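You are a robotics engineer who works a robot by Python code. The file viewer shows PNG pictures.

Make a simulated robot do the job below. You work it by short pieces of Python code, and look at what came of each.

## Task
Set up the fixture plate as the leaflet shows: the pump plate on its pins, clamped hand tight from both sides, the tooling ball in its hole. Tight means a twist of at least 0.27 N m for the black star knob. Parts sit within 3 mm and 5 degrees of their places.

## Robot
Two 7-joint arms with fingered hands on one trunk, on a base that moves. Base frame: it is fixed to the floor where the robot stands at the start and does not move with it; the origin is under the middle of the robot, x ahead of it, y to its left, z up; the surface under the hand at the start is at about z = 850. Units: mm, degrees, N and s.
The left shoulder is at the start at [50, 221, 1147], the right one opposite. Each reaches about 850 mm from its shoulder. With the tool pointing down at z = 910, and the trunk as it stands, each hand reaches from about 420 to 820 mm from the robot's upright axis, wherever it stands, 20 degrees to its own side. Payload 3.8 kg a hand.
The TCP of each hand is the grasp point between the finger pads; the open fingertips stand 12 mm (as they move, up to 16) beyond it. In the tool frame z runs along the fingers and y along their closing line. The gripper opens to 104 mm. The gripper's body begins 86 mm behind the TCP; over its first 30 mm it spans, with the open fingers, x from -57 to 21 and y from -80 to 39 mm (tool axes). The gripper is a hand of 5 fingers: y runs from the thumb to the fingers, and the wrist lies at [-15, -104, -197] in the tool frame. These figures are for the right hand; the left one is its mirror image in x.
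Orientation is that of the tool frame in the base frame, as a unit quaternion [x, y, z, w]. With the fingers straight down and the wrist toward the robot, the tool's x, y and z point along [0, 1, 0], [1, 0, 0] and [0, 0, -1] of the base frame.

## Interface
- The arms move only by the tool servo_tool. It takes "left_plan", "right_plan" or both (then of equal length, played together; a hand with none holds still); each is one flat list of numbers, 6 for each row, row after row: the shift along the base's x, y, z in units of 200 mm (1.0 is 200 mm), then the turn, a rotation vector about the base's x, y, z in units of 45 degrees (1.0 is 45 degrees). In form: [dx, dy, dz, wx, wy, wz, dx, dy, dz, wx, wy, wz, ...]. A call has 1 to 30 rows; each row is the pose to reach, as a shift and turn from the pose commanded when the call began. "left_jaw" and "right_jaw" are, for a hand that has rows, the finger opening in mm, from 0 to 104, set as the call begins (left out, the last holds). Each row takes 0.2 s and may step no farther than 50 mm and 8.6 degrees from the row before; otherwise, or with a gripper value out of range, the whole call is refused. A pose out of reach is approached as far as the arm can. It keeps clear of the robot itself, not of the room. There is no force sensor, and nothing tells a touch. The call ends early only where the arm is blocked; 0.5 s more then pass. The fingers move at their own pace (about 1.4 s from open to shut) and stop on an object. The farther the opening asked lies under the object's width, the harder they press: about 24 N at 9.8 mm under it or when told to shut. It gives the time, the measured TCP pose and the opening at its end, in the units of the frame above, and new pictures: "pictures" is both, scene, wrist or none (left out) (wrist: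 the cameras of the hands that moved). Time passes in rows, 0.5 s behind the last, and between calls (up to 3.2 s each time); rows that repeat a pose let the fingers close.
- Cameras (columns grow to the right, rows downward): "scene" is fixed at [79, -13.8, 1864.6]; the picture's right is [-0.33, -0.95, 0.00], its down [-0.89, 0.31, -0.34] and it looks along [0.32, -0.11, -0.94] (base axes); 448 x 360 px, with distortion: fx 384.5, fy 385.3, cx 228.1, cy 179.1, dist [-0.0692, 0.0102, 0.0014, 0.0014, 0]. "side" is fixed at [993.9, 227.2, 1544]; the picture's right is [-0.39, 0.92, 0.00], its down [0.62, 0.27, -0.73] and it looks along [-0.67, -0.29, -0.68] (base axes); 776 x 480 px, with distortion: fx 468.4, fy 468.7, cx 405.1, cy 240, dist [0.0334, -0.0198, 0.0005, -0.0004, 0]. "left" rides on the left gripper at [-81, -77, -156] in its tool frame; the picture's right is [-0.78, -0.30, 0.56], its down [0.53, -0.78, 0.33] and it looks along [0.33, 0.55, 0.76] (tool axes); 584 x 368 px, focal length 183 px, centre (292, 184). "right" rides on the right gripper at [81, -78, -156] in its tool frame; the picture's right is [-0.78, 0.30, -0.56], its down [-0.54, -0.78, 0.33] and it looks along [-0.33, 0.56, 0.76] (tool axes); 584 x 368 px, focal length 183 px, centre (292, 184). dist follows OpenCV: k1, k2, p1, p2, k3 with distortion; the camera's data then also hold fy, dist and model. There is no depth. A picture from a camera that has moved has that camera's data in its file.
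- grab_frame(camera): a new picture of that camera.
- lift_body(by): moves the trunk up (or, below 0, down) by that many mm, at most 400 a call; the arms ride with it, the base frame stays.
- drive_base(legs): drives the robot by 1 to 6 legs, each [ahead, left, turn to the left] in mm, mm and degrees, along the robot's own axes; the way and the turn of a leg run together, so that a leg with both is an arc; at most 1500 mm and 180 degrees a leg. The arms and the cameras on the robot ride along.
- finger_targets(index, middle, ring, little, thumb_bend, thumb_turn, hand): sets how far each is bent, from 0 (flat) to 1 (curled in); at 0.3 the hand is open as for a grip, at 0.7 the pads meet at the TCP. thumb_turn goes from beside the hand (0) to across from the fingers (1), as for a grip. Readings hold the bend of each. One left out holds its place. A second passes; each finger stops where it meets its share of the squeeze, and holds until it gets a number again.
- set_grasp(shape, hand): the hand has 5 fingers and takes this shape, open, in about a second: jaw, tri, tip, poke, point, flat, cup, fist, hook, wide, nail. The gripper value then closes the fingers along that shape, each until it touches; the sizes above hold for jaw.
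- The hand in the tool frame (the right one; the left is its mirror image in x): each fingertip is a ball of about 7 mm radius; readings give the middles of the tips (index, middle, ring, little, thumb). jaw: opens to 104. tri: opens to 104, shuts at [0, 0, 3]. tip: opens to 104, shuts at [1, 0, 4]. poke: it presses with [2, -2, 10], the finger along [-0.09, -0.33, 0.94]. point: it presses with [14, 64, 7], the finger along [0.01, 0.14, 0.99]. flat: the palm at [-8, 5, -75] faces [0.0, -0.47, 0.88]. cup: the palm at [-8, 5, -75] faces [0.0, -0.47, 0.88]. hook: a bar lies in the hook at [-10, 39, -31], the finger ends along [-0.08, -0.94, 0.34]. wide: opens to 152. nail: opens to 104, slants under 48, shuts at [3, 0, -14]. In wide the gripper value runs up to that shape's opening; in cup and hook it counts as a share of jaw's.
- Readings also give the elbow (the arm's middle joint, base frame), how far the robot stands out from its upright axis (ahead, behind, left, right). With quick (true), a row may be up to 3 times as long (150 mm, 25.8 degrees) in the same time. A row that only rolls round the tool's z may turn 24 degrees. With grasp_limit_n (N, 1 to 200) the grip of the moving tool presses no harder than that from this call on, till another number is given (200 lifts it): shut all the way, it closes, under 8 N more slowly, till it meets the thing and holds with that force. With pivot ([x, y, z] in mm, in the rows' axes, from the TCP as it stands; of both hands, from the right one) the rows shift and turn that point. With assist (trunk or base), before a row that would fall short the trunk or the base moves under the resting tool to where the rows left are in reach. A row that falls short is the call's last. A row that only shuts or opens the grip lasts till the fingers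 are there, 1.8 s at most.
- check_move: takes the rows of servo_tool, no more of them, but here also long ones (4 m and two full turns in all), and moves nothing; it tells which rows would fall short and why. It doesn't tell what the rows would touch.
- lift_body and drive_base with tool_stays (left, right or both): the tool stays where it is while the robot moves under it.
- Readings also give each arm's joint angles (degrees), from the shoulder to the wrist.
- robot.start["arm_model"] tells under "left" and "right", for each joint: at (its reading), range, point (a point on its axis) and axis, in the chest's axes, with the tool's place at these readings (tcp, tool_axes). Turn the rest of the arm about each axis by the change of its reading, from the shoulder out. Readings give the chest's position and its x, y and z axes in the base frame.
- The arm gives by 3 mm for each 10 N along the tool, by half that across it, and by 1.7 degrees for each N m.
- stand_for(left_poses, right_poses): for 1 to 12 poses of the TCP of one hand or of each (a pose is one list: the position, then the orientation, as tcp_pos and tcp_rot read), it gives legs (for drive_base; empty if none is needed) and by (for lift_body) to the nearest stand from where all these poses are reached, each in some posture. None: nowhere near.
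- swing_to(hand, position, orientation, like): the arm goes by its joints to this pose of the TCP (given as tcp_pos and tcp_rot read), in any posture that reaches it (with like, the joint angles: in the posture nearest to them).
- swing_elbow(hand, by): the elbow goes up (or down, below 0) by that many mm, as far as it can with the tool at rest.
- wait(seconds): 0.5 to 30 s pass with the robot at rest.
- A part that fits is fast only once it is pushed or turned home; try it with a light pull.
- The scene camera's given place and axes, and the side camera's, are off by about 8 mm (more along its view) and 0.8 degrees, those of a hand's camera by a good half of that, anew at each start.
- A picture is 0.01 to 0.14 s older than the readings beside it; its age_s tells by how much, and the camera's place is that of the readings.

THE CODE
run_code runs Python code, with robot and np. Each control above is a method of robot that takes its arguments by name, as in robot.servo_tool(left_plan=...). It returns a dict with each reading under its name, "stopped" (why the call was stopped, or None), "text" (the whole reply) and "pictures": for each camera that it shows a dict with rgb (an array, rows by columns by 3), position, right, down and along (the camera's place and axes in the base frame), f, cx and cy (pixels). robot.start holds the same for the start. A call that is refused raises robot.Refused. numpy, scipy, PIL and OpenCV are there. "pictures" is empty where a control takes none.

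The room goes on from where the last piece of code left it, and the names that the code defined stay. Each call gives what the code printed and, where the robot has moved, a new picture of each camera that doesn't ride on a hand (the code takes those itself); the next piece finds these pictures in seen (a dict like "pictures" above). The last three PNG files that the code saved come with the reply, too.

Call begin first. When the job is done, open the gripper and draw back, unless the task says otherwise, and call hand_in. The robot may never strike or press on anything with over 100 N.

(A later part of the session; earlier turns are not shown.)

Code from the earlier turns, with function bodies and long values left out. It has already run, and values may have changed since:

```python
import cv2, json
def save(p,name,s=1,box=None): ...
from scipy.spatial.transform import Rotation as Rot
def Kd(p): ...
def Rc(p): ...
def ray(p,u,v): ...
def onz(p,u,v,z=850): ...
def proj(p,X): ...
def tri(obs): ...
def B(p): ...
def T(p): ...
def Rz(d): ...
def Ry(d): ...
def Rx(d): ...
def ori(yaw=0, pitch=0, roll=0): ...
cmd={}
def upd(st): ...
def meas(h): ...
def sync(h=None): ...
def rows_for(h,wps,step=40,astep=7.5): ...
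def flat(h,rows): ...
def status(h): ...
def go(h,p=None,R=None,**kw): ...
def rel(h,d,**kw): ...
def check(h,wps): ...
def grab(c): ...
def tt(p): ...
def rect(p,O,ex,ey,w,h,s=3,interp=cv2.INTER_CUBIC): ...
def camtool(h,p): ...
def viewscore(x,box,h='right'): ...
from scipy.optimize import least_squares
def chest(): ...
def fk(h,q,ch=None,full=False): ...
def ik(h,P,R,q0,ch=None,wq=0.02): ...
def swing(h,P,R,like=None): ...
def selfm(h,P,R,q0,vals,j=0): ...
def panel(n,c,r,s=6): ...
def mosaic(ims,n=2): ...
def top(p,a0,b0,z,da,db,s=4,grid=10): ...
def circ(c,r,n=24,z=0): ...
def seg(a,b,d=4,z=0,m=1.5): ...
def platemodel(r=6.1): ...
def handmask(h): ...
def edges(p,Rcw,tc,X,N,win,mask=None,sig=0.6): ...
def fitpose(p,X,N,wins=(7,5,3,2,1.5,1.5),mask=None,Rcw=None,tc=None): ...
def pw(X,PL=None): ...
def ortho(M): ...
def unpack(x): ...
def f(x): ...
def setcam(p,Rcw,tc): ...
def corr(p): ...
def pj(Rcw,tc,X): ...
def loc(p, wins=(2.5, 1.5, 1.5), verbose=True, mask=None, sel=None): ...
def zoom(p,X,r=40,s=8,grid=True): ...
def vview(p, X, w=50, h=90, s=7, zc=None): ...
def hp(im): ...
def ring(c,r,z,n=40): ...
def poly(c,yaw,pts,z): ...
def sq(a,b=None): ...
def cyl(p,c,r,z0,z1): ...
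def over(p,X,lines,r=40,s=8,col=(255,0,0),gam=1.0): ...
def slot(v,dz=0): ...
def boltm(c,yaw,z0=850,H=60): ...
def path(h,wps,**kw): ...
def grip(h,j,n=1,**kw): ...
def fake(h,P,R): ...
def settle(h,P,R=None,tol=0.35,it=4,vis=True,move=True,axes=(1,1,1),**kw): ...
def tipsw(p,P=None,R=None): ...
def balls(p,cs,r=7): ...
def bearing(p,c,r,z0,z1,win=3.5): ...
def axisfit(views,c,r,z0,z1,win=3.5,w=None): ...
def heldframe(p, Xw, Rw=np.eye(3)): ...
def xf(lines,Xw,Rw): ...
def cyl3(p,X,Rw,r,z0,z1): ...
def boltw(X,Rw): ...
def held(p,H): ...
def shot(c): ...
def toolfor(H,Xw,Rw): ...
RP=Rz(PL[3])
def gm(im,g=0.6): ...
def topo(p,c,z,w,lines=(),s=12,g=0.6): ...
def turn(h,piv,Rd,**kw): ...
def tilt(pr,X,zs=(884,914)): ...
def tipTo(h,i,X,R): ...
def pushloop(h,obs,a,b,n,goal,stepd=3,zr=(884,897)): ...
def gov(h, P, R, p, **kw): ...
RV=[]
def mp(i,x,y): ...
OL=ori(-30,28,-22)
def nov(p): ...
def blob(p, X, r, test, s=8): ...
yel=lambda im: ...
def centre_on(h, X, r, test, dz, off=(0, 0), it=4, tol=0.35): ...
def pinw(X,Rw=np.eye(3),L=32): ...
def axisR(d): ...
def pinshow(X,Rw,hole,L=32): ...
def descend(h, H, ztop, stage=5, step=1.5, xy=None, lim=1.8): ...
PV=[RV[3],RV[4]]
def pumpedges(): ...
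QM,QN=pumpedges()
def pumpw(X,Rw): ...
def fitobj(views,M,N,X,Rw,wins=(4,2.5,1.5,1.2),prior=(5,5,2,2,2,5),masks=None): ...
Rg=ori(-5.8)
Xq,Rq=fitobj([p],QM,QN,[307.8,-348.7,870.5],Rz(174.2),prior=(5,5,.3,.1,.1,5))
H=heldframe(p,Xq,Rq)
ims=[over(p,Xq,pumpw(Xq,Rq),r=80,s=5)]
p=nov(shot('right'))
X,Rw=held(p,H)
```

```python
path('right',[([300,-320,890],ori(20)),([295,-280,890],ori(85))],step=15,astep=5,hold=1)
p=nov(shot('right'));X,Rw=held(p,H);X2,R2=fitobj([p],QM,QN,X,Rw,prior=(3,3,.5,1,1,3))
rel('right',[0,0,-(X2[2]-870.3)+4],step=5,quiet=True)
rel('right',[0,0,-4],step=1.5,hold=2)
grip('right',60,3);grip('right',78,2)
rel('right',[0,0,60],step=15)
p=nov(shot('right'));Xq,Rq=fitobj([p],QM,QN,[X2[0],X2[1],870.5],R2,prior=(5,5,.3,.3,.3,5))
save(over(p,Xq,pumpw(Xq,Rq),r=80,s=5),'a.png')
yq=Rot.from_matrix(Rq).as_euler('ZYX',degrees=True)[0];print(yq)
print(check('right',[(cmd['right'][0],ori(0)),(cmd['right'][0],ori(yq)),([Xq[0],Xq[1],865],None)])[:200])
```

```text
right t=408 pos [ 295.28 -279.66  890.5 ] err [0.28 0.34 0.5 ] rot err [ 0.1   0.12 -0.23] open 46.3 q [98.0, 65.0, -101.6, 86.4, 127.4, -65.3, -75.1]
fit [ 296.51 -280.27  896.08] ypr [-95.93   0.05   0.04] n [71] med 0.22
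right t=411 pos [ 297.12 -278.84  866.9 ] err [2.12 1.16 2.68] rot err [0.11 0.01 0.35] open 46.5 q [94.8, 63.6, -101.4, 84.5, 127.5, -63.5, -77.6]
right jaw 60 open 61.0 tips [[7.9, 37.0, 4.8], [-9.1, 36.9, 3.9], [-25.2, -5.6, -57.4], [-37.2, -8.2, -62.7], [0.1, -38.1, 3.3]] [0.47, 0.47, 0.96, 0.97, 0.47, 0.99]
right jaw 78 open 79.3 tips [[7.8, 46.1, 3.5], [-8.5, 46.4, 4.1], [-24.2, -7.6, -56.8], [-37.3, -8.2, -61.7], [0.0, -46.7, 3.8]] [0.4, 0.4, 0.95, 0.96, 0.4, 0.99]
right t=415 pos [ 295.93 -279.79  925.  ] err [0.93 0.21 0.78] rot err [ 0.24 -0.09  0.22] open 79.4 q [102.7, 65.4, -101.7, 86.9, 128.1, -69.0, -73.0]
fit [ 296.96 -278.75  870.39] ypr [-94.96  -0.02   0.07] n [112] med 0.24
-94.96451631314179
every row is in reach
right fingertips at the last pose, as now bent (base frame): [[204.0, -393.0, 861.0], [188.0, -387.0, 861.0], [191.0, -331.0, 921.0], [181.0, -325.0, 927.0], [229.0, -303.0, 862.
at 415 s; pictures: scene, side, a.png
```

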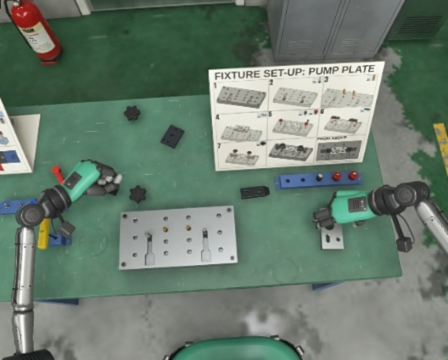

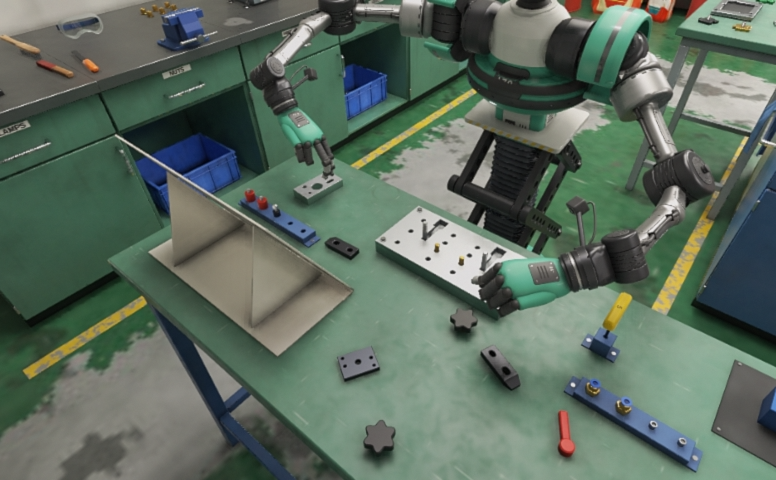

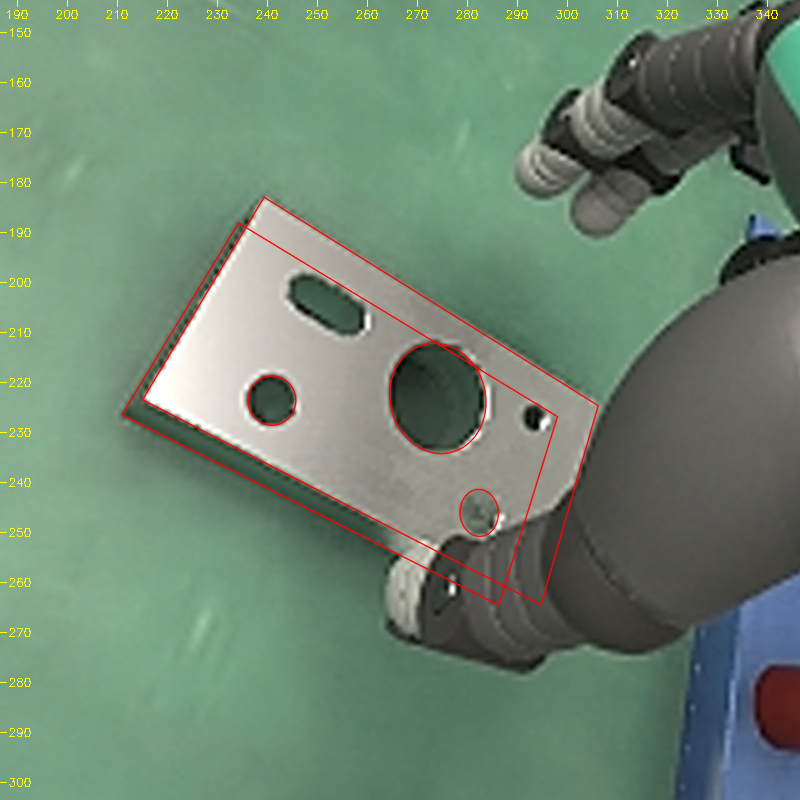

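```python
P0=np.array([Xq[0],Xq[1],930])
path('right',[(P0,ori(0)),(P0,ori(yq))],astep=7,hold=1)
go('right',[Xq[0],Xq[1],895],step=15,hold=2)
p=nov(shot('right'));Xq,Rq=fitobj([p],QM,QN,Xq,Rq,prior=(5,5,.3,.1,.1,5));yq=Rot.from_matrix(Rq).as_euler('ZYX',degrees=True)[0]
gov('right',[Xq[0],Xq[1],868],ori(yq),p,step=8,hold=2)
p=nov(shot('right'));Xq,Rq=fitobj([p],QM,QN,Xq,Rq,prior=(5,5,.3,.1,.1,5))
gov('right',[Xq[0],Xq[1],865.5],ori(yq),p,step=8,hold=2)
p=nov(shot('right'))
save(over(p,Xq,pumpw(Xq,Rq),r=80,s=5),'a.png')
```

```text
right t=421 pos [ 298.14 -276.9   929.4 ] err [ 1.18  1.85 -0.6 ] rot err [-0.22 -0.14  0.07] open 79.4 q [110.6, 43.6, -110.4, 97.5, 77.0, -108.6, 145.2]
right t=422 pos [ 296.68 -277.61  894.4 ] err [-0.28  1.14 -0.6 ] rot err [-0.22 -0.14  0.07] open 79.4 q [106.8, 43.0, -111.3, 96.7, 74.7, -105.7, 146.7]
fit [ 295.83 -280.76  870.49] ypr [-94.8   -0.03   0.07] n [96] med 0.26
right t=423 pos [ 296.9  -280.66  868.7 ] err [0.79 1.23 0.1 ] rot err [ 0.   -0.    0.09] open 79.4 q [103.9, 43.1, -111.9, 95.7, 72.9, -103.0, 147.2]
fit [ 296.24 -280.77  870.66] ypr [-94.61  -0.06   0.09] n [61] med 0.26
right t=424 pos [ 296.   -281.54  864.8 ] err [ 0.56  0.46 -0.6 ] rot err [0.23 0.02 0.1 ] open 79.4 q [103.6, 43.2, -112.0, 95.8, 72.6, -102.7, 147.4]
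at 424 s; pictures: scene, side, a.png
```

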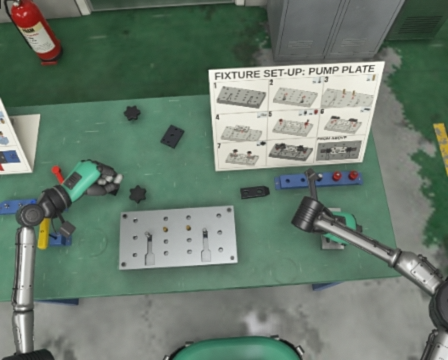

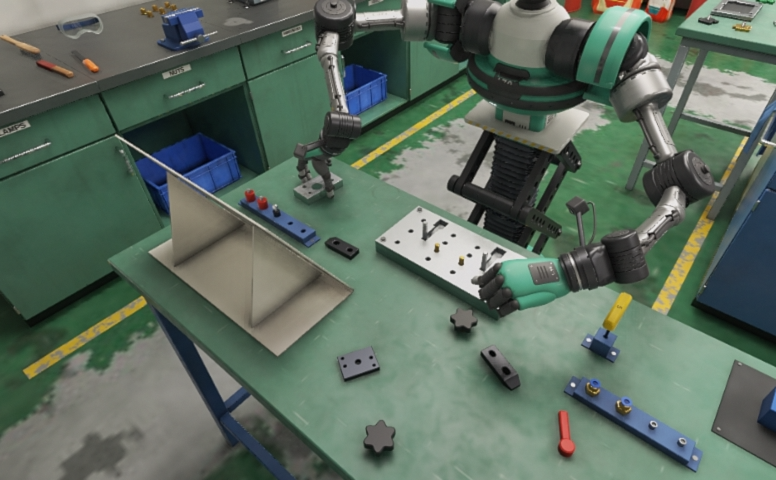

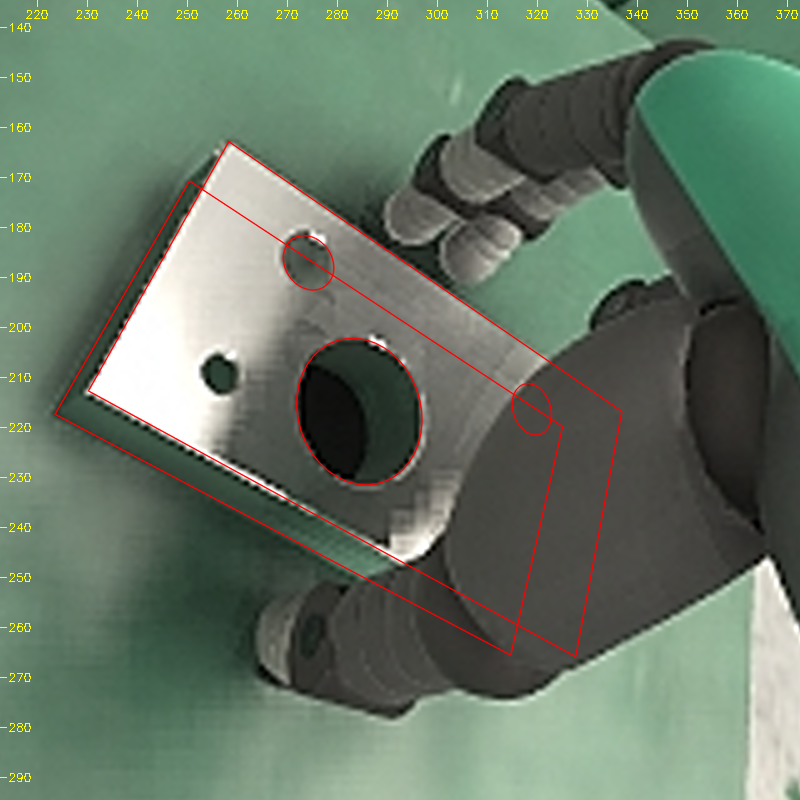

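```python
grip('right',60,2);grip('right',0,6,grasp_limit_n=20)
def polymask(polys):
    m=np.ones((368,584),'u1')
    for q in polys: cv2.fillPoly(m,[np.array(q,'i4')],0)
    return m>0
MK=polymask([[[268,260],[270,238],[298,237],[300,226],[310,210],[330,198],[338,165],[345,138],[480,210],[584,210],[584,368],[410,368],[400,290],[330,278]]])
p=nov(shot('right'));Xq,Rq=fitobj([p],QM,QN,Xq,Rq,prior=(5,5,.3,.1,.1,5),masks=[MK]);H=heldframe(p,Xq,Rq);print(H[0])
rel('right',[0,0,25],step=5)
QT=pw([5,0,0])
P,R=toolfor(H,QT+[0,0,20+22],RP)
path('right',[([300,-230,930],ori(-60)),([304,-100,970],R),([P[0],P[1],970],R),([P[0],P[1],948],R)],step=18,astep=4,hold=2)
p=settle('right',[P[0],P[1],948],R,tol=1,it=1)
rel('right',[0,0,P[2]-948],step=5,hold=2)
# plate edges that the pump plate hides are left out
def visible_sel(p,X,Rw):
    hull=cv2.convexHull(np.vstack([proj(p,L) for L in pumpw(X,Rw)[:2]]).astype('i4'))
    m=cv2.dilate(cv2.fillPoly(np.zeros((368,584),'u1'),[hull],1),np.ones((9,9),'u1'));return m==0
def both(H,Xw=None):
    p=nov(shot('right'));X,Rw=held(p,H);loc(p,mask=visible_sel(p,X,Rw));X,Rw=held(p,H)
    pl=shot('left');loc(pl,mask=visible_sel(pl,X,Rw));return p,pl,X,Rw
p,pl,X,Rw=both(H)
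X2,R2=fitobj([p,pl],QM,QN,X,Rw,prior=(2,2,1,1,1,3),masks=[MK,handmask('left')],wins=(2.5,1.5,1.2))
pins=[ring(pw([20,v,0]),5,898) for v in(30,-30)]
save(mosaic([over(q,X2,pumpw(X2,R2)+pins,r=75,s=6,gam=g) for q,g in[(p,1),(pl,.7)]]),'a.png');print(QT)
```

```text
right jaw 60 open 60.5 tips [[9.0, 37.0, 3.9], [-9.6, 37.1, 4.2], [-25.0, -7.3, -54.8], [-36.5, -8.1, -60.9], [0.2, -37.3, 3.1]] [0.47, 0.46, 0.95, 0.96, 0.46, 1.0]
right jaw 0 open 46.1 tips [[8.8, 29.8, 4.1], [-9.4, 31.2, 3.9], [-24.9, -5.5, -64.1], [-35.9, -8.6, -69.0], [-0.3, -34.9, 2.9]] [0.52, 0.52, 1.0, 1.0, 0.54, 1.0]
fit [ 295.9  -280.57  870.82] ypr [-94.65  -0.08   0.1 ] n [135] med 0.27
[ 0.21 -0.75 -6.33]
right t=429 pos [ 295.75 -280.26  889.5 ] err [ 0.3   1.74 -0.9 ] rot err [-0.22 -0.14 -0.12] open 46.0 q [106.1, 43.4, -111.7, 96.7, 74.1, -105.0, 146.7]
right t=438 pos [304.59 127.54 948.  ] err [-0.    1.82 -0.  ] rot err [ 0.47 -0.14 -0.15] open 45.8 q [109.3, 2.1, -103.2, 87.2, 64.3, -76.0, 92.2]
settled right [305.1  125.78 947.95] e [-0.5  -0.07  0.05] rot [-0.09  0.06 -0.39] it 1
right t=440 pos [305.49 126.54 918.7 ] err [0.59 2.09 0.97] rot err [ 0.47 -0.19  0.23] open 44.8 q [107.7, 1.3, -106.1, 86.7, 62.5, -73.8, 93.5]
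loc right n 318 d [-0.65 -0.16 -0.84  0.05  0.06  0.05] vs cmd [-0.06  1.92  0.13]
loc left n 177 d [-0.1   0.04 -0.72  0.02 -0.05  0.09] vs cmd [-1.54 -0.38 -0.52]
fit [304.03 126.16 923.84] ypr [-0.03 -0.53  0.07] n [132, 183] med 0.4
[303.84 125.93 881.77]
at 441 s; pictures: scene, side, a.png
```

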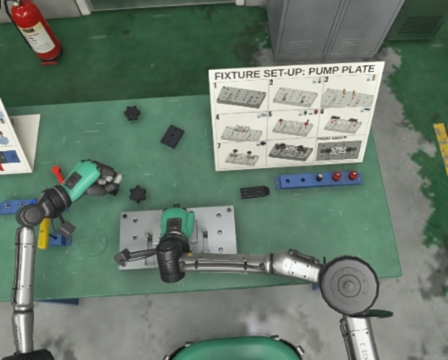

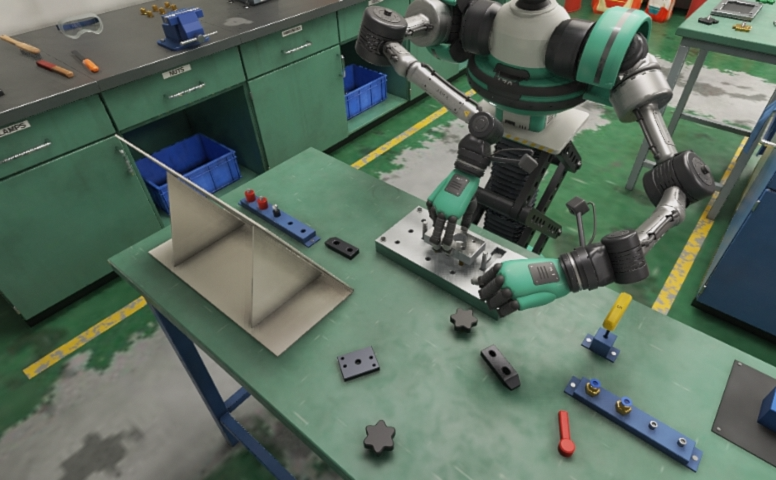

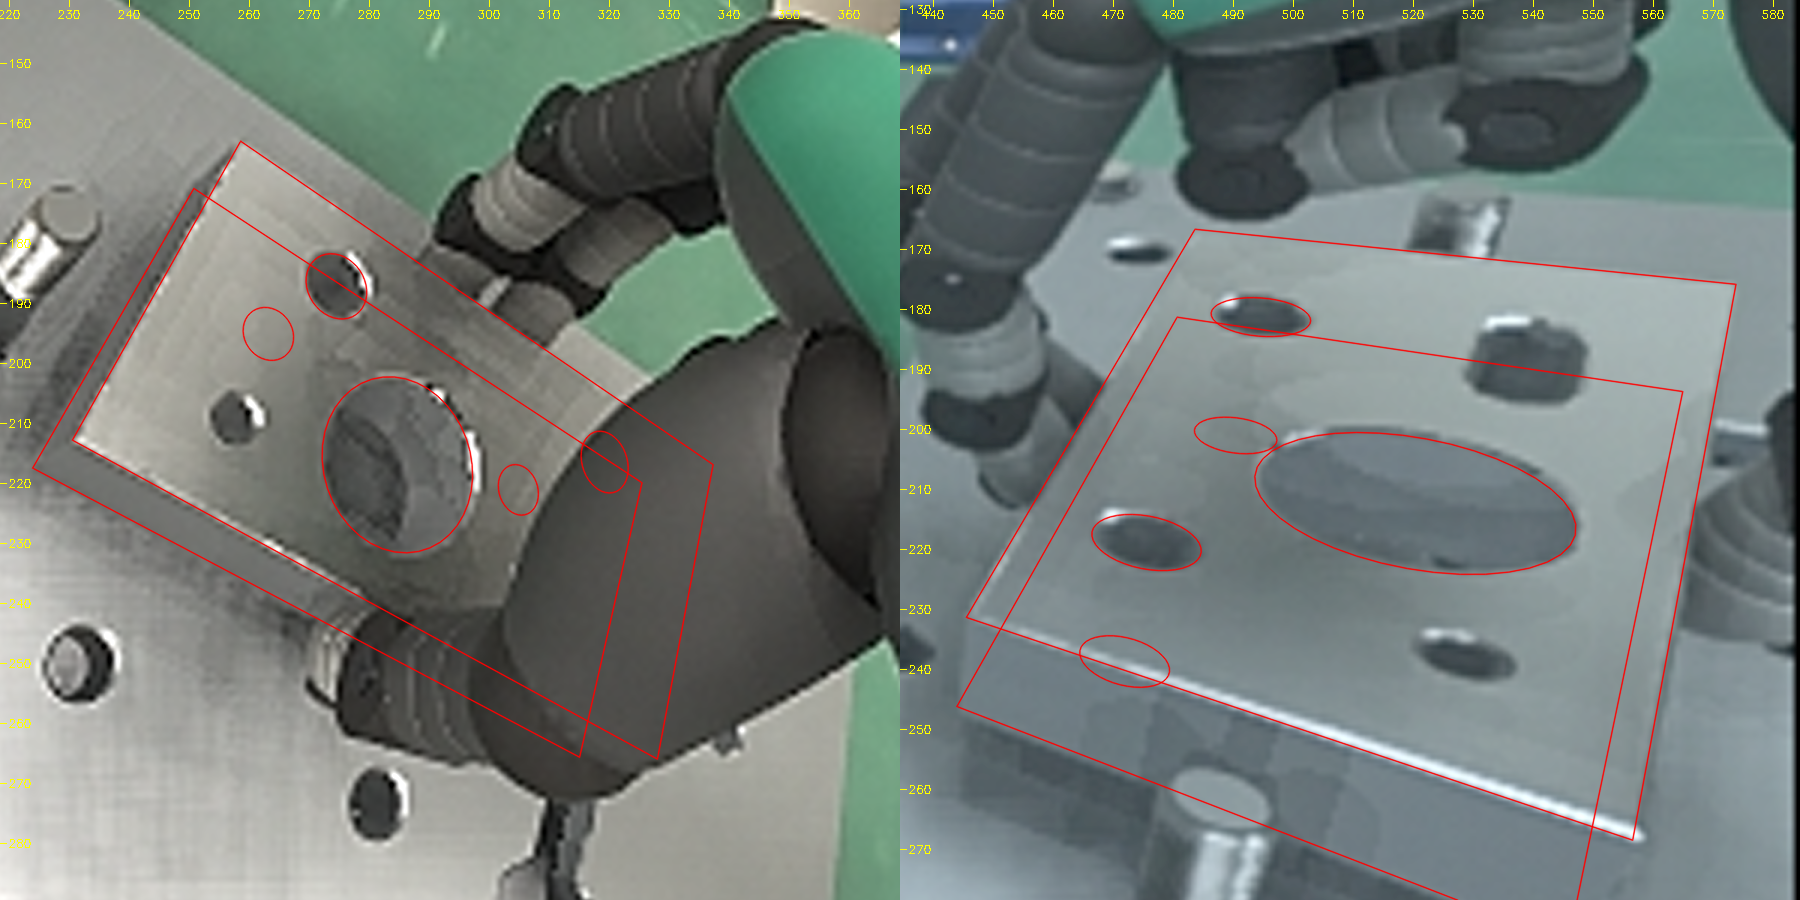

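```python
H=heldframe(p,X2,R2)
P,R=toolfor(H,QT+[0,0,20+19.5],RP);gov('right',P,R,p,hold=2,quiet=True)
def descend(h,H,ztop,stage=5,step=1.5,xy=None,lim=1.8,maskf=None):
    def look():
        p=nov(shot(h));return loc(p,verbose=False,mask=maskf(p,*held(p,H)) if maskf else None)
    p=look();e0=p['Pv']-p['cP'];X,_=held(p,H);xy=X[:2] if xy is None else np.array(xy[:2]);t0=p['tips'].copy();togo=X[2]-ztop;print('  start',X)
    while togo>0.2:
        d=min(stage,togo);togo-=d;c=np.clip((xy-X[:2])*0.5,-0.5,0.5)
        rel(h,[c[0],c[1],-d],step=step,hold=1,quiet=True);p=look();X,_=held(p,H)
        lag=(p['Pv']-p['cP']-e0);dt=(p['tips']-t0)[[0,4]]
        print('  X',X,'lag',lag,'tips moved',dt.ravel())
        if lag[2]>lim or np.abs(dt).max()>3.5: print('  resisted');break
    return p
p=descend('right',H,912,stage=3,xy=QT,maskf=visible_sel)
p,pl,X,Rw=both(H)
X2,R2=fitobj([p,pl],QM,QN,X,Rw,prior=(2,2,1,1,1,3),masks=[MK,handmask('left')],wins=(2.5,1.5,1.2))
save(mosaic([over(q,X2,pumpw(X2,R2)+pins,r=75,s=6,gam=g) for q,g in[(p,1),(pl,.7)]]),'a.png')
```

```text
start [303.4  125.44 921.07]
  X [304.33 125.7  918.37] lag [0.71 0.01 0.3 ] tips moved [0. 0. 0. 0. 0. 0.]
  X [303.51 126.04 915.03] lag [ 0.13  0.24 -0.05] tips moved [0. 0. 0. 0. 0. 0.]
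  X [304.06 125.44 911.62] lag [ 0.52 -0.3  -0.45] tips moved [0. 0. 0. 0. 0. 0.]
loc right n 317 d [-0.07  0.25 -0.56  0.06 -0.01 -0.04] vs cmd [ 0.03  1.08 -0.51]
loc left n 186 d [-0.19  0.11 -0.52  0.01 -0.04 -0.01] vs cmd [-1.62 -0.31 -0.42]
fit [304.11 125.56 911.69] ypr [-0.28 -0.01  0.08] n [130, 182] med 0.4
at 444 s; pictures: scene, side, a.png
```

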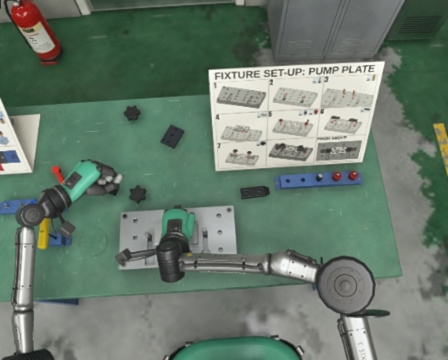

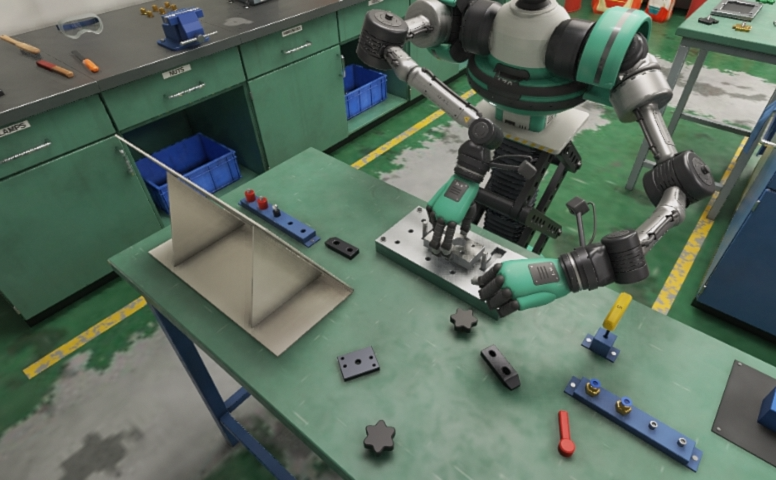

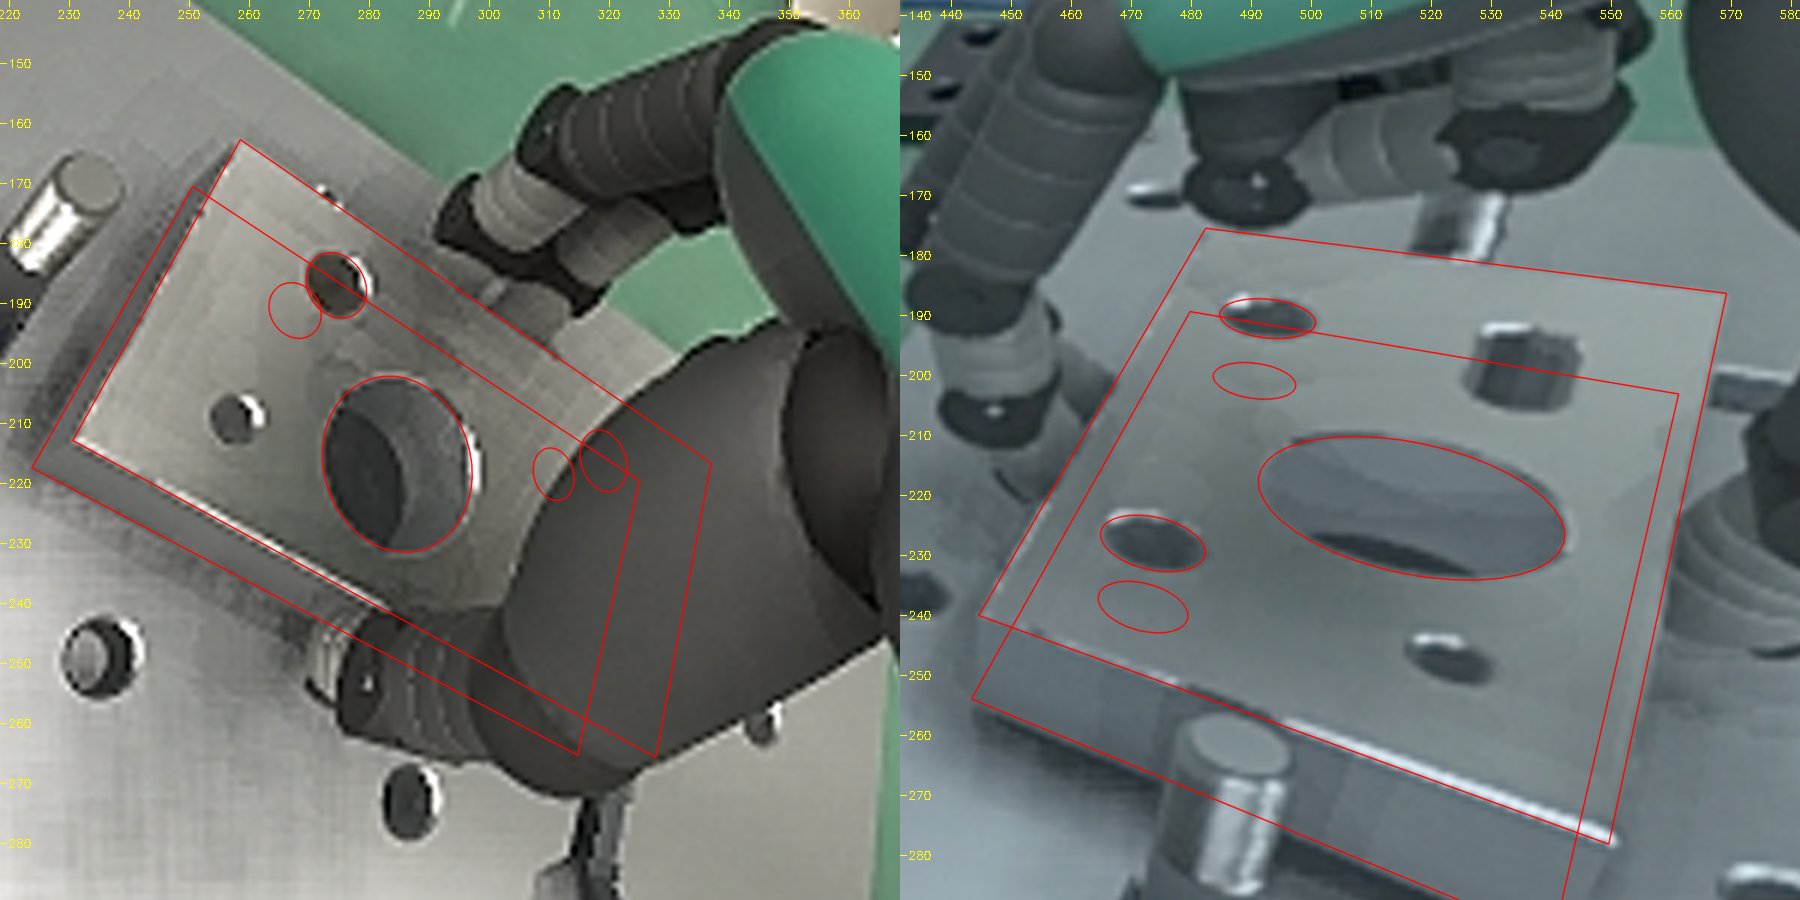

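```python
p=descend('right',H,901.3,stage=3.5,xy=QT,maskf=visible_sel)
grip('right',60,3);grip('right',74,2)
rel('right',[0,0,20],step=6,quiet=True);rel('right',[0,0,40],step=20,hold=2,quiet=True)
X=QT+[0,0,20.5]
p=shot('right');loc(p,mask=visible_sel(p,X,RP));pl=shot('left');loc(pl,mask=visible_sel(pl,X,RP))
XQ,RQ=fitobj([p,pl],QM,QN,X,RP,prior=(2,2,2,1,1,3),wins=(2.5,1.5,1.2))
save(mosaic([over(q,XQ,pumpw(XQ,RQ),r=75,s=6,gam=g) for q,g in[(p,1),(pl,.7)]]),'a.png')
```

```text
start [304.06 125.43 911.63]
  X [303.94 126.18 908.58] lag [-0.01  0.5   0.45] tips moved [0. 0. 0. 0. 0. 0.]
  X [303.66 126.28 905.04] lag [-0.23  0.72  0.42] tips moved [ 0.   0.   0.  -0.1  0.7 -0.1]
  X [303.48 125.77 903.07] lag [-0.48  0.39  1.77] tips moved [ 0.   0.   0.   0.  -0.2 -0.6]
right jaw 60 open 60.1 tips [[8.9, 36.6, 4.0], [-9.0, 37.0, 3.6], [-25.1, -6.7, -55.9], [-36.7, -7.8, -63.2], [0.7, -38.5, 2.3]] [0.47, 0.47, 0.95, 0.97, 0.47, 1.0]
right jaw 74 open 73.3 tips [[9.1, 43.9, 3.9], [-8.9, 44.4, 3.9], [-25.1, -6.7, -55.9], [-36.7, -8.1, -61.1], [-0.2, -45.0, 3.0]] [0.41, 0.42, 0.95, 0.96, 0.42, 0.99]
loc right n 317 d [-0.81  0.92 -0.06  0.18  0.06  0.01] vs cmd [-0.67  0.44  0.63]
loc left n 235 d [-0.31  0.11 -0.65  0.02 -0.04  0.07] vs cmd [-1.93 -0.37 -0.45]
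fit [303.44 125.94 902.96] ypr [-0.4  -0.48 -0.31] n [138, 214] med 0.3
at 452 s; pictures: scene, side, a.png
```

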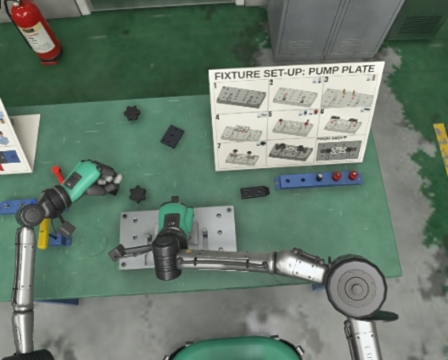

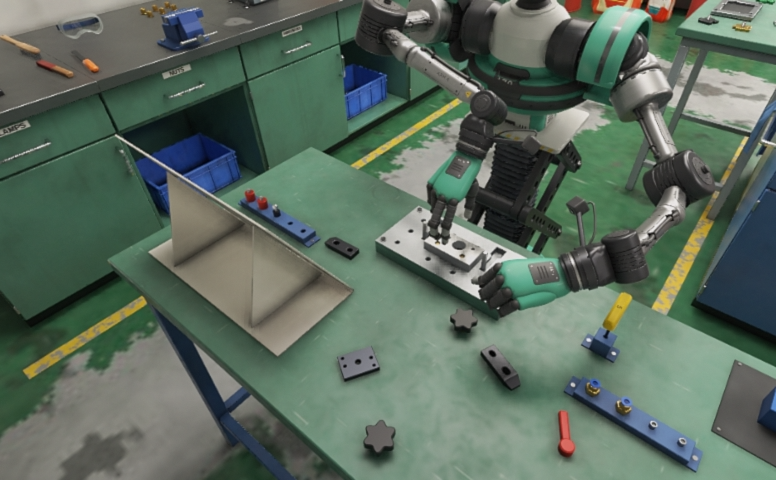

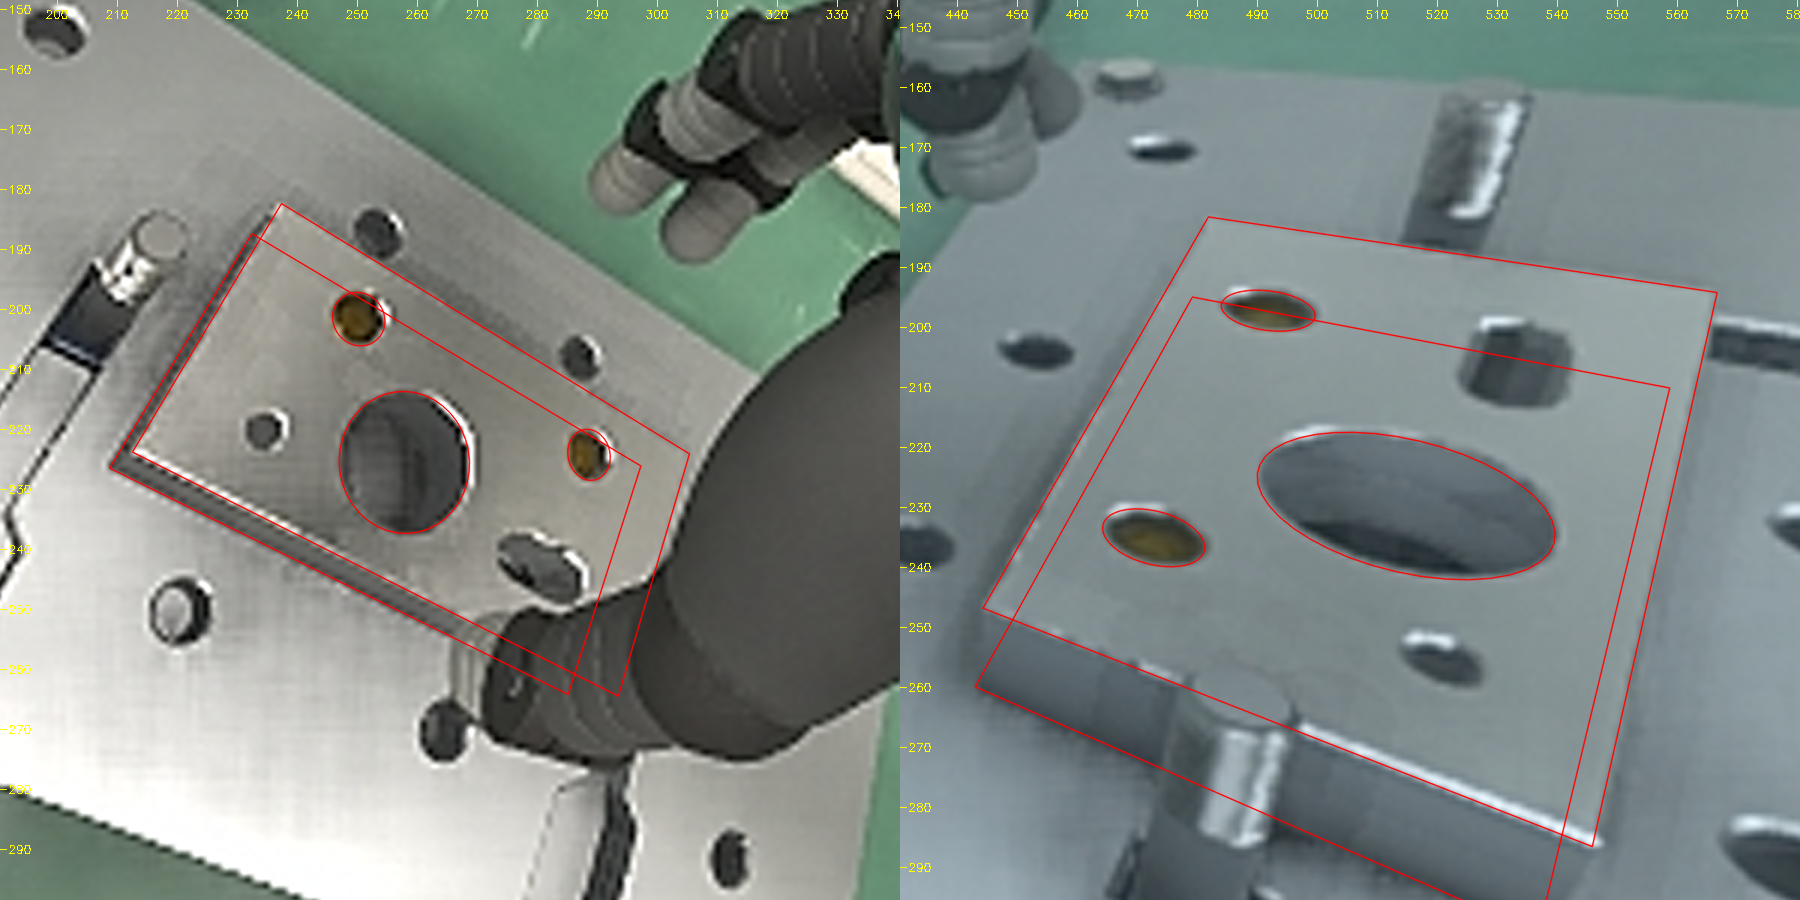

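```python
def redw(X,Rw=np.eye(3),Ls=14): # X: centre of the seat face
    X=np.array(X,float);return lambda q: cyl3(q,X,Rw,11,0,21.3)+cyl3(q,X,Rw,4,21.3,30)+(cyl3(q,X,Rw,5,-Ls,0) if Ls else [])
def ballw(X,Rw=np.eye(3),Ls=14):
    X=np.array(X,float);return lambda q: cyl3(q,X,Rw,8,0,14)+balls(q,[X+Rw[:,2]*25.5],6)+(cyl3(q,X,Rw,5,-Ls,0) if Ls else [])
r1=axisfit([RV[0],RV[3],RV[4],PV[2]],[437,-314],11,872,880,win=3)
r2=axisfit([RV[0],RV[3],PV[2],RV[2]],[437,-362],11,872,880,win=3)
bb=axisfit([RV[1],RV[3],RV[4],RV[2]],[437,-266.5],8,872,878,win=3)
save(mosaic([over(q,[*r1,885],redw([*r1,870],Ls=0),r=25,s=9) for q in(RV[0],RV[3],RV[4],PV[2])]+[over(q,[*bb,885],ballw([*bb,870],Ls=0),r=25,s=9) for q in(RV[1],RV[3],RV[4],RV[2])],4),'a.png')
for y in(15,35): print(check('right',[([304,236,975],ori(y)),([304,236,897],None)])[:200])
```

```text
axis [ 437.56 -314.05] res [ 0.06 -0.31  0.44 -0.06]
axis [ 437.46 -360.58] res [ 0.58 -0.38  0.33 -0.12]
axis [ 436.78 -266.18] res [ 0.3  -0.29  0.31 -0.21]
every row is in reach
right fingertips at the last pose, as now bent (base frame): [[401.0, 156.0, 893.0], [400.0, 138.0, 893.0], [349.0, 122.0, 953.0], [348.0, 111.0, 959.0], [311.0, 148.0, 894.0]]
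every row is in reach
right fingertips at the last pose, as now bent (base frame): [[395.0, 171.0, 893.0], [401.0, 154.0, 893.0], [358.0, 121.0, 953.0], [361.0, 111.0, 959.0], [314.0, 132.0, 894.0]]
at 452 s; pictures: scene, side, a.png
```

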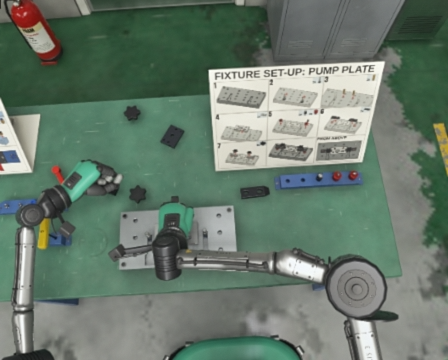

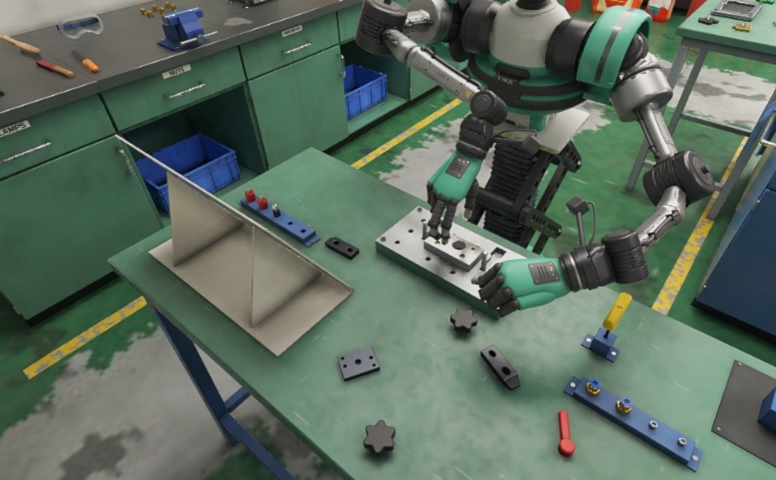

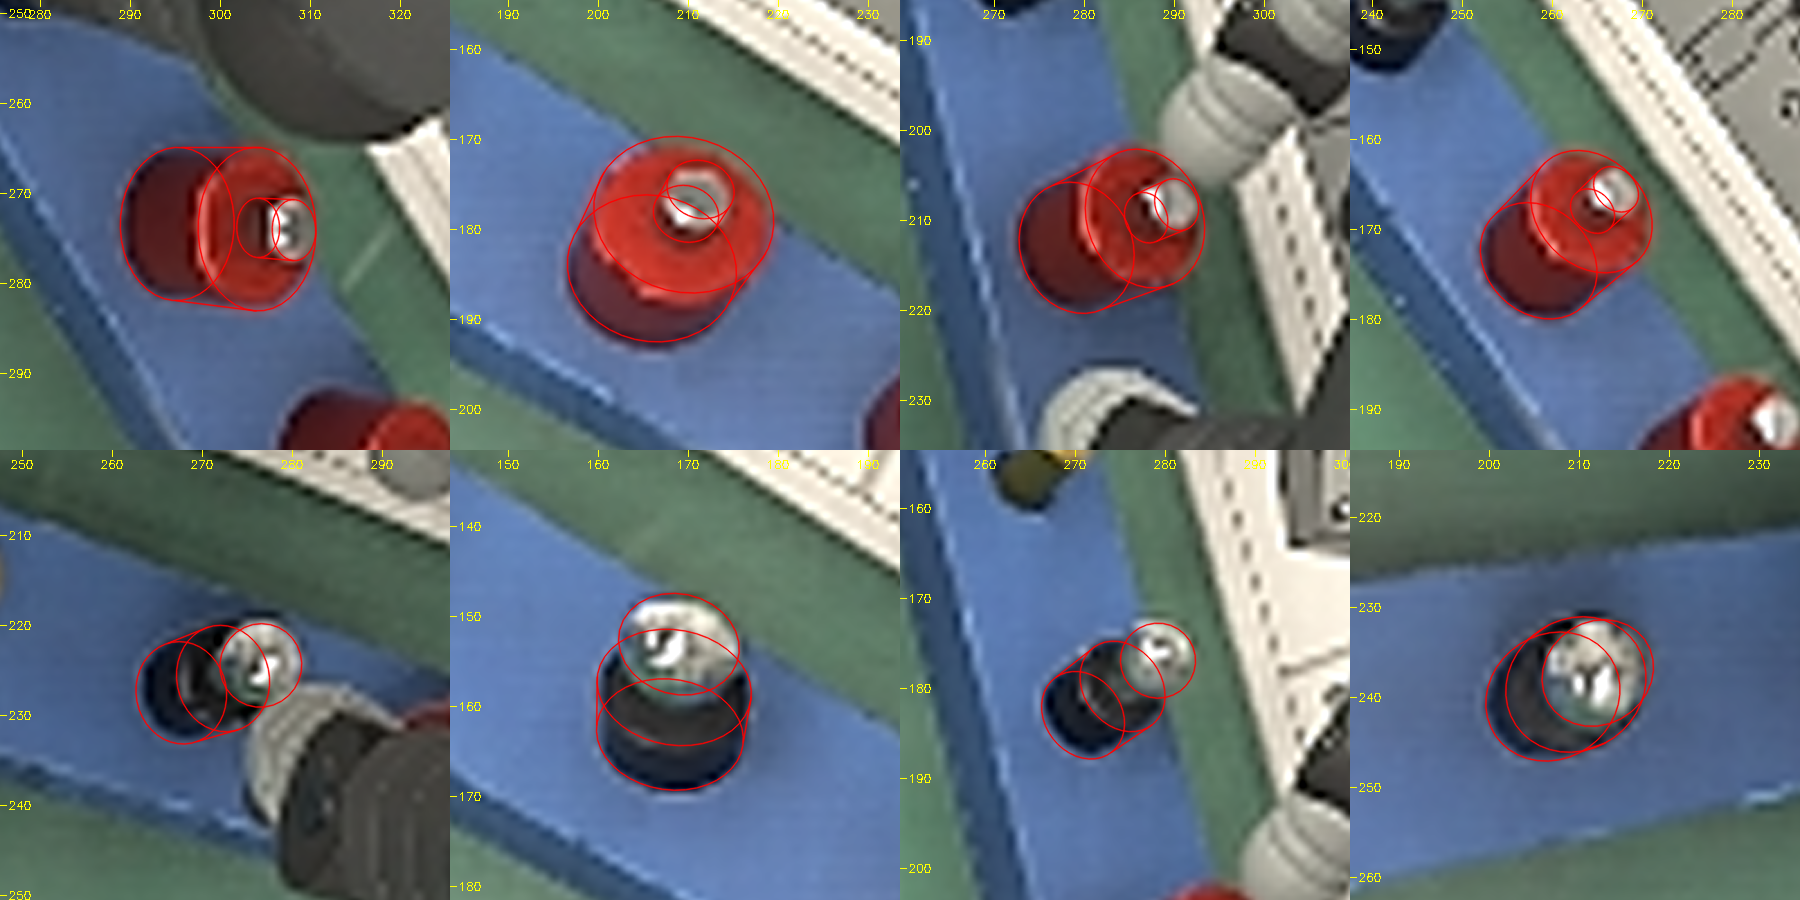

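```python
go('left',[435,365,965],OL)
Rg=ori(10)
path('right',[([320,100,985],Rg),([437,-314,985],Rg),([436,-314.5,925],Rg)],jaw=38,step=35,hold=2)
red=lambda im:(im[...,0]>im[...,1]*1.6+10)
def silfit(p,model,X,test,dof=(0,1),r=32,mask=None,prior=None):
    # shift X so that the model's silhouette fits the coloured region
    u,v=proj(p,X)[0];u0,v0=int(u)-r,int(v)-r;s=6
    im=zoom(p,X,r,s,False).astype(float);u0,v0=int(round(u))-r,int(round(v))-r;m=test(im).astype('f4')
    def sil(X):
        q=(np.vstack([proj(p,L) for L in model(X)])-[u0-.5,v0-.5])*s-.5
        return cv2.fillConvexPoly(np.zeros(m.shape,'u1'),np.round(cv2.convexHull(q.astype('f4'))*16).astype('i4'),255,cv2.LINE_AA,4)/255.
    from scipy.optimize import minimize
    def f(d):
        Y=np.array(X,float);Y[list(dof)]+=d;return ((sil(Y)-m)**2).sum()
    o=minimize(f,np.zeros(len(dof)),method='Nelder-Mead',options=dict(initial_simplex=np.vstack([np.zeros(len(dof)),np.eye(len(dof))*1.5]),xatol=0.03,fatol=0.5))
    Y=np.array(X,float);Y[list(dof)]+=o.x;return Y
def redfind(p,X): return silfit(p,lambda Y:cyl3(p,Y,np.eye(3),10.8,0,20.8),X,red,r=20)
p=nov(shot('right'));c=redfind(p,[437.3,-314,870]);print(c,p['tips'])
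gov('right',np.array([437.3,-314,886.5])-Rg[:,1]*1.5,Rg,p,step=8,hold=2)
for i in range(3):
    p=nov(shot('right'));c=redfind(p,[437.3,-314,870]);e=c+[0,0,15.8]-p['R'][:,1]*1.5-p['P'];print(c,e)
    e[2]*=0.5
    if np.linalg.norm(e)<0.6: break
    rel('right',e*0.8,hold=2,quiet=True)
tw=tipsw(p)[[0,1,4]]
save(over(p,c+[0,0,12],lambda q:redw(c,Ls=0)(q)+balls(q,tw),r=40,s=10),'a.png')
```

```text
left t=453 pos [432.3  366.04 963.2 ] err [-2.7   1.04 -1.8 ] rot err [ 0.14 -0.19  0.19] open 0.1 q [56.5, 47.5, -21.1, 53.7, 109.3, -68.9, -49.3]
right t=457 pos [ 437.63 -312.51  927.7 ] err [1.63 1.99 2.7 ] rot err [ 0.19 -0.12 -0.01] open 35.1 q [104.9, 56.2, -104.6, 80.6, 84.2, -46.3, 18.6]
[ 438.4  -313.96  870.  ] [[  8.7  25.9   4.9]
 [ -9.6  26.5   4.1]
 [-24.9  -6.2 -55. ]
 [-35.6  -9.3 -62. ]
 [  0.1 -26.4   2.4]]
right t=458 pos [ 434.48 -315.36  883.1 ] err [ 0.29  0.89 -0.7 ] rot err [ 0.39 -0.24 -0.03] open 35.1 q [101.4, 55.7, -107.1, 80.0, 82.3, -40.8, 20.2]
[ 438.03 -315.07  870.  ] [2.07 0.03 2.7 ]
[ 436.51 -313.67  870.  ] [0.46 0.26 1.2 ]
[ 436.24 -314.1   870.  ] [0.25 0.37 0.6 ]
at 460 s; pictures: scene, side, a.png
```

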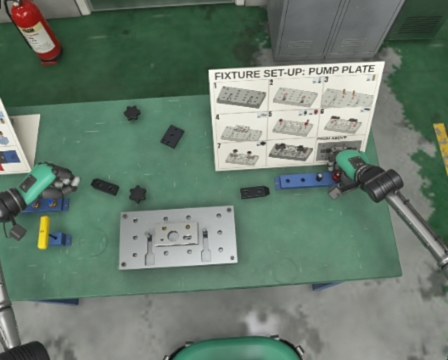

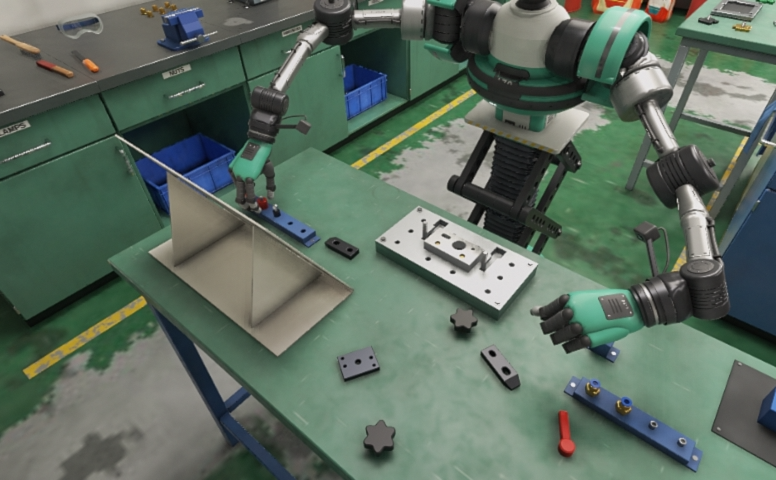

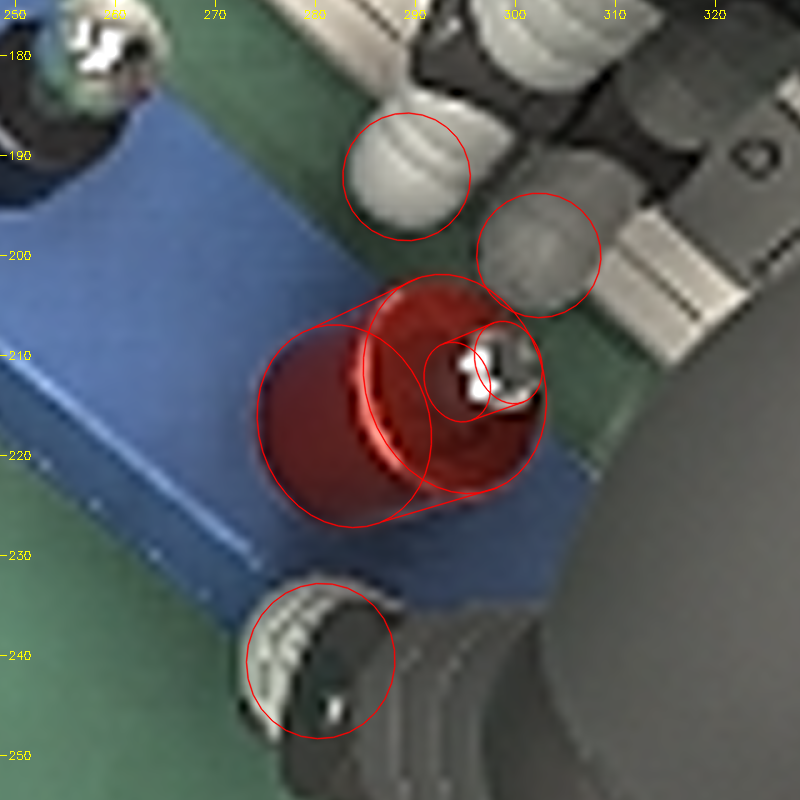

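```python
grip('right',26,2);grip('right',0,6,grasp_limit_n=7)
p=nov(shot('right'));H=heldframe(p,c);H=(np.array([0,1.3,15.5]),H[1])
ims=[over(p,p['P'],redw(*held(p,H),Ls=0),r=32,s=9)]
rel('right',[0,0,26],step=3,hold=2)
p=nov(shot('right'));ims.append(over(p,p['P'],redw(*held(p,H)),r=32,s=9));print(p['tips']);save(mosaic(ims),'a.png')
```

```text
right jaw 26 open 25.0 tips [[9.2, 19.6, 3.3], [-9.0, 20.7, 4.3], [-24.9, -6.2, -55.0], [-35.6, -9.3, -62.0], [-0.5, -21.1, 3.4]] [0.6, 0.6, 0.95, 0.96, 0.61, 1.0]
right jaw 0 open 15.6 tips [[8.5, 14.5, 3.8], [-8.5, 15.1, 4.5], [-25.5, -5.5, -63.9], [-37.1, -6.5, -69.1], [0.7, -15.6, 3.0]] [0.64, 0.64, 1.0, 1.0, 0.64, 1.0]
right t=465 pos [ 435.48 -314.87  911.9 ] err [-0.74  1.14  0.54] rot err [ 0.39 -0.24 -0.03] open 15.6 q [103.4, 56.1, -105.2, 80.2, 83.6, -44.4, 18.9]
[[  8.5  14.5   3.8]
 [ -8.5  15.1   4.5]
 [-25.5  -5.3 -64.9]
 [-37.1  -6.5 -69.1]
 [  0.7 -15.6   3. ]]
at 465 s; pictures: scene, side, a.png
```

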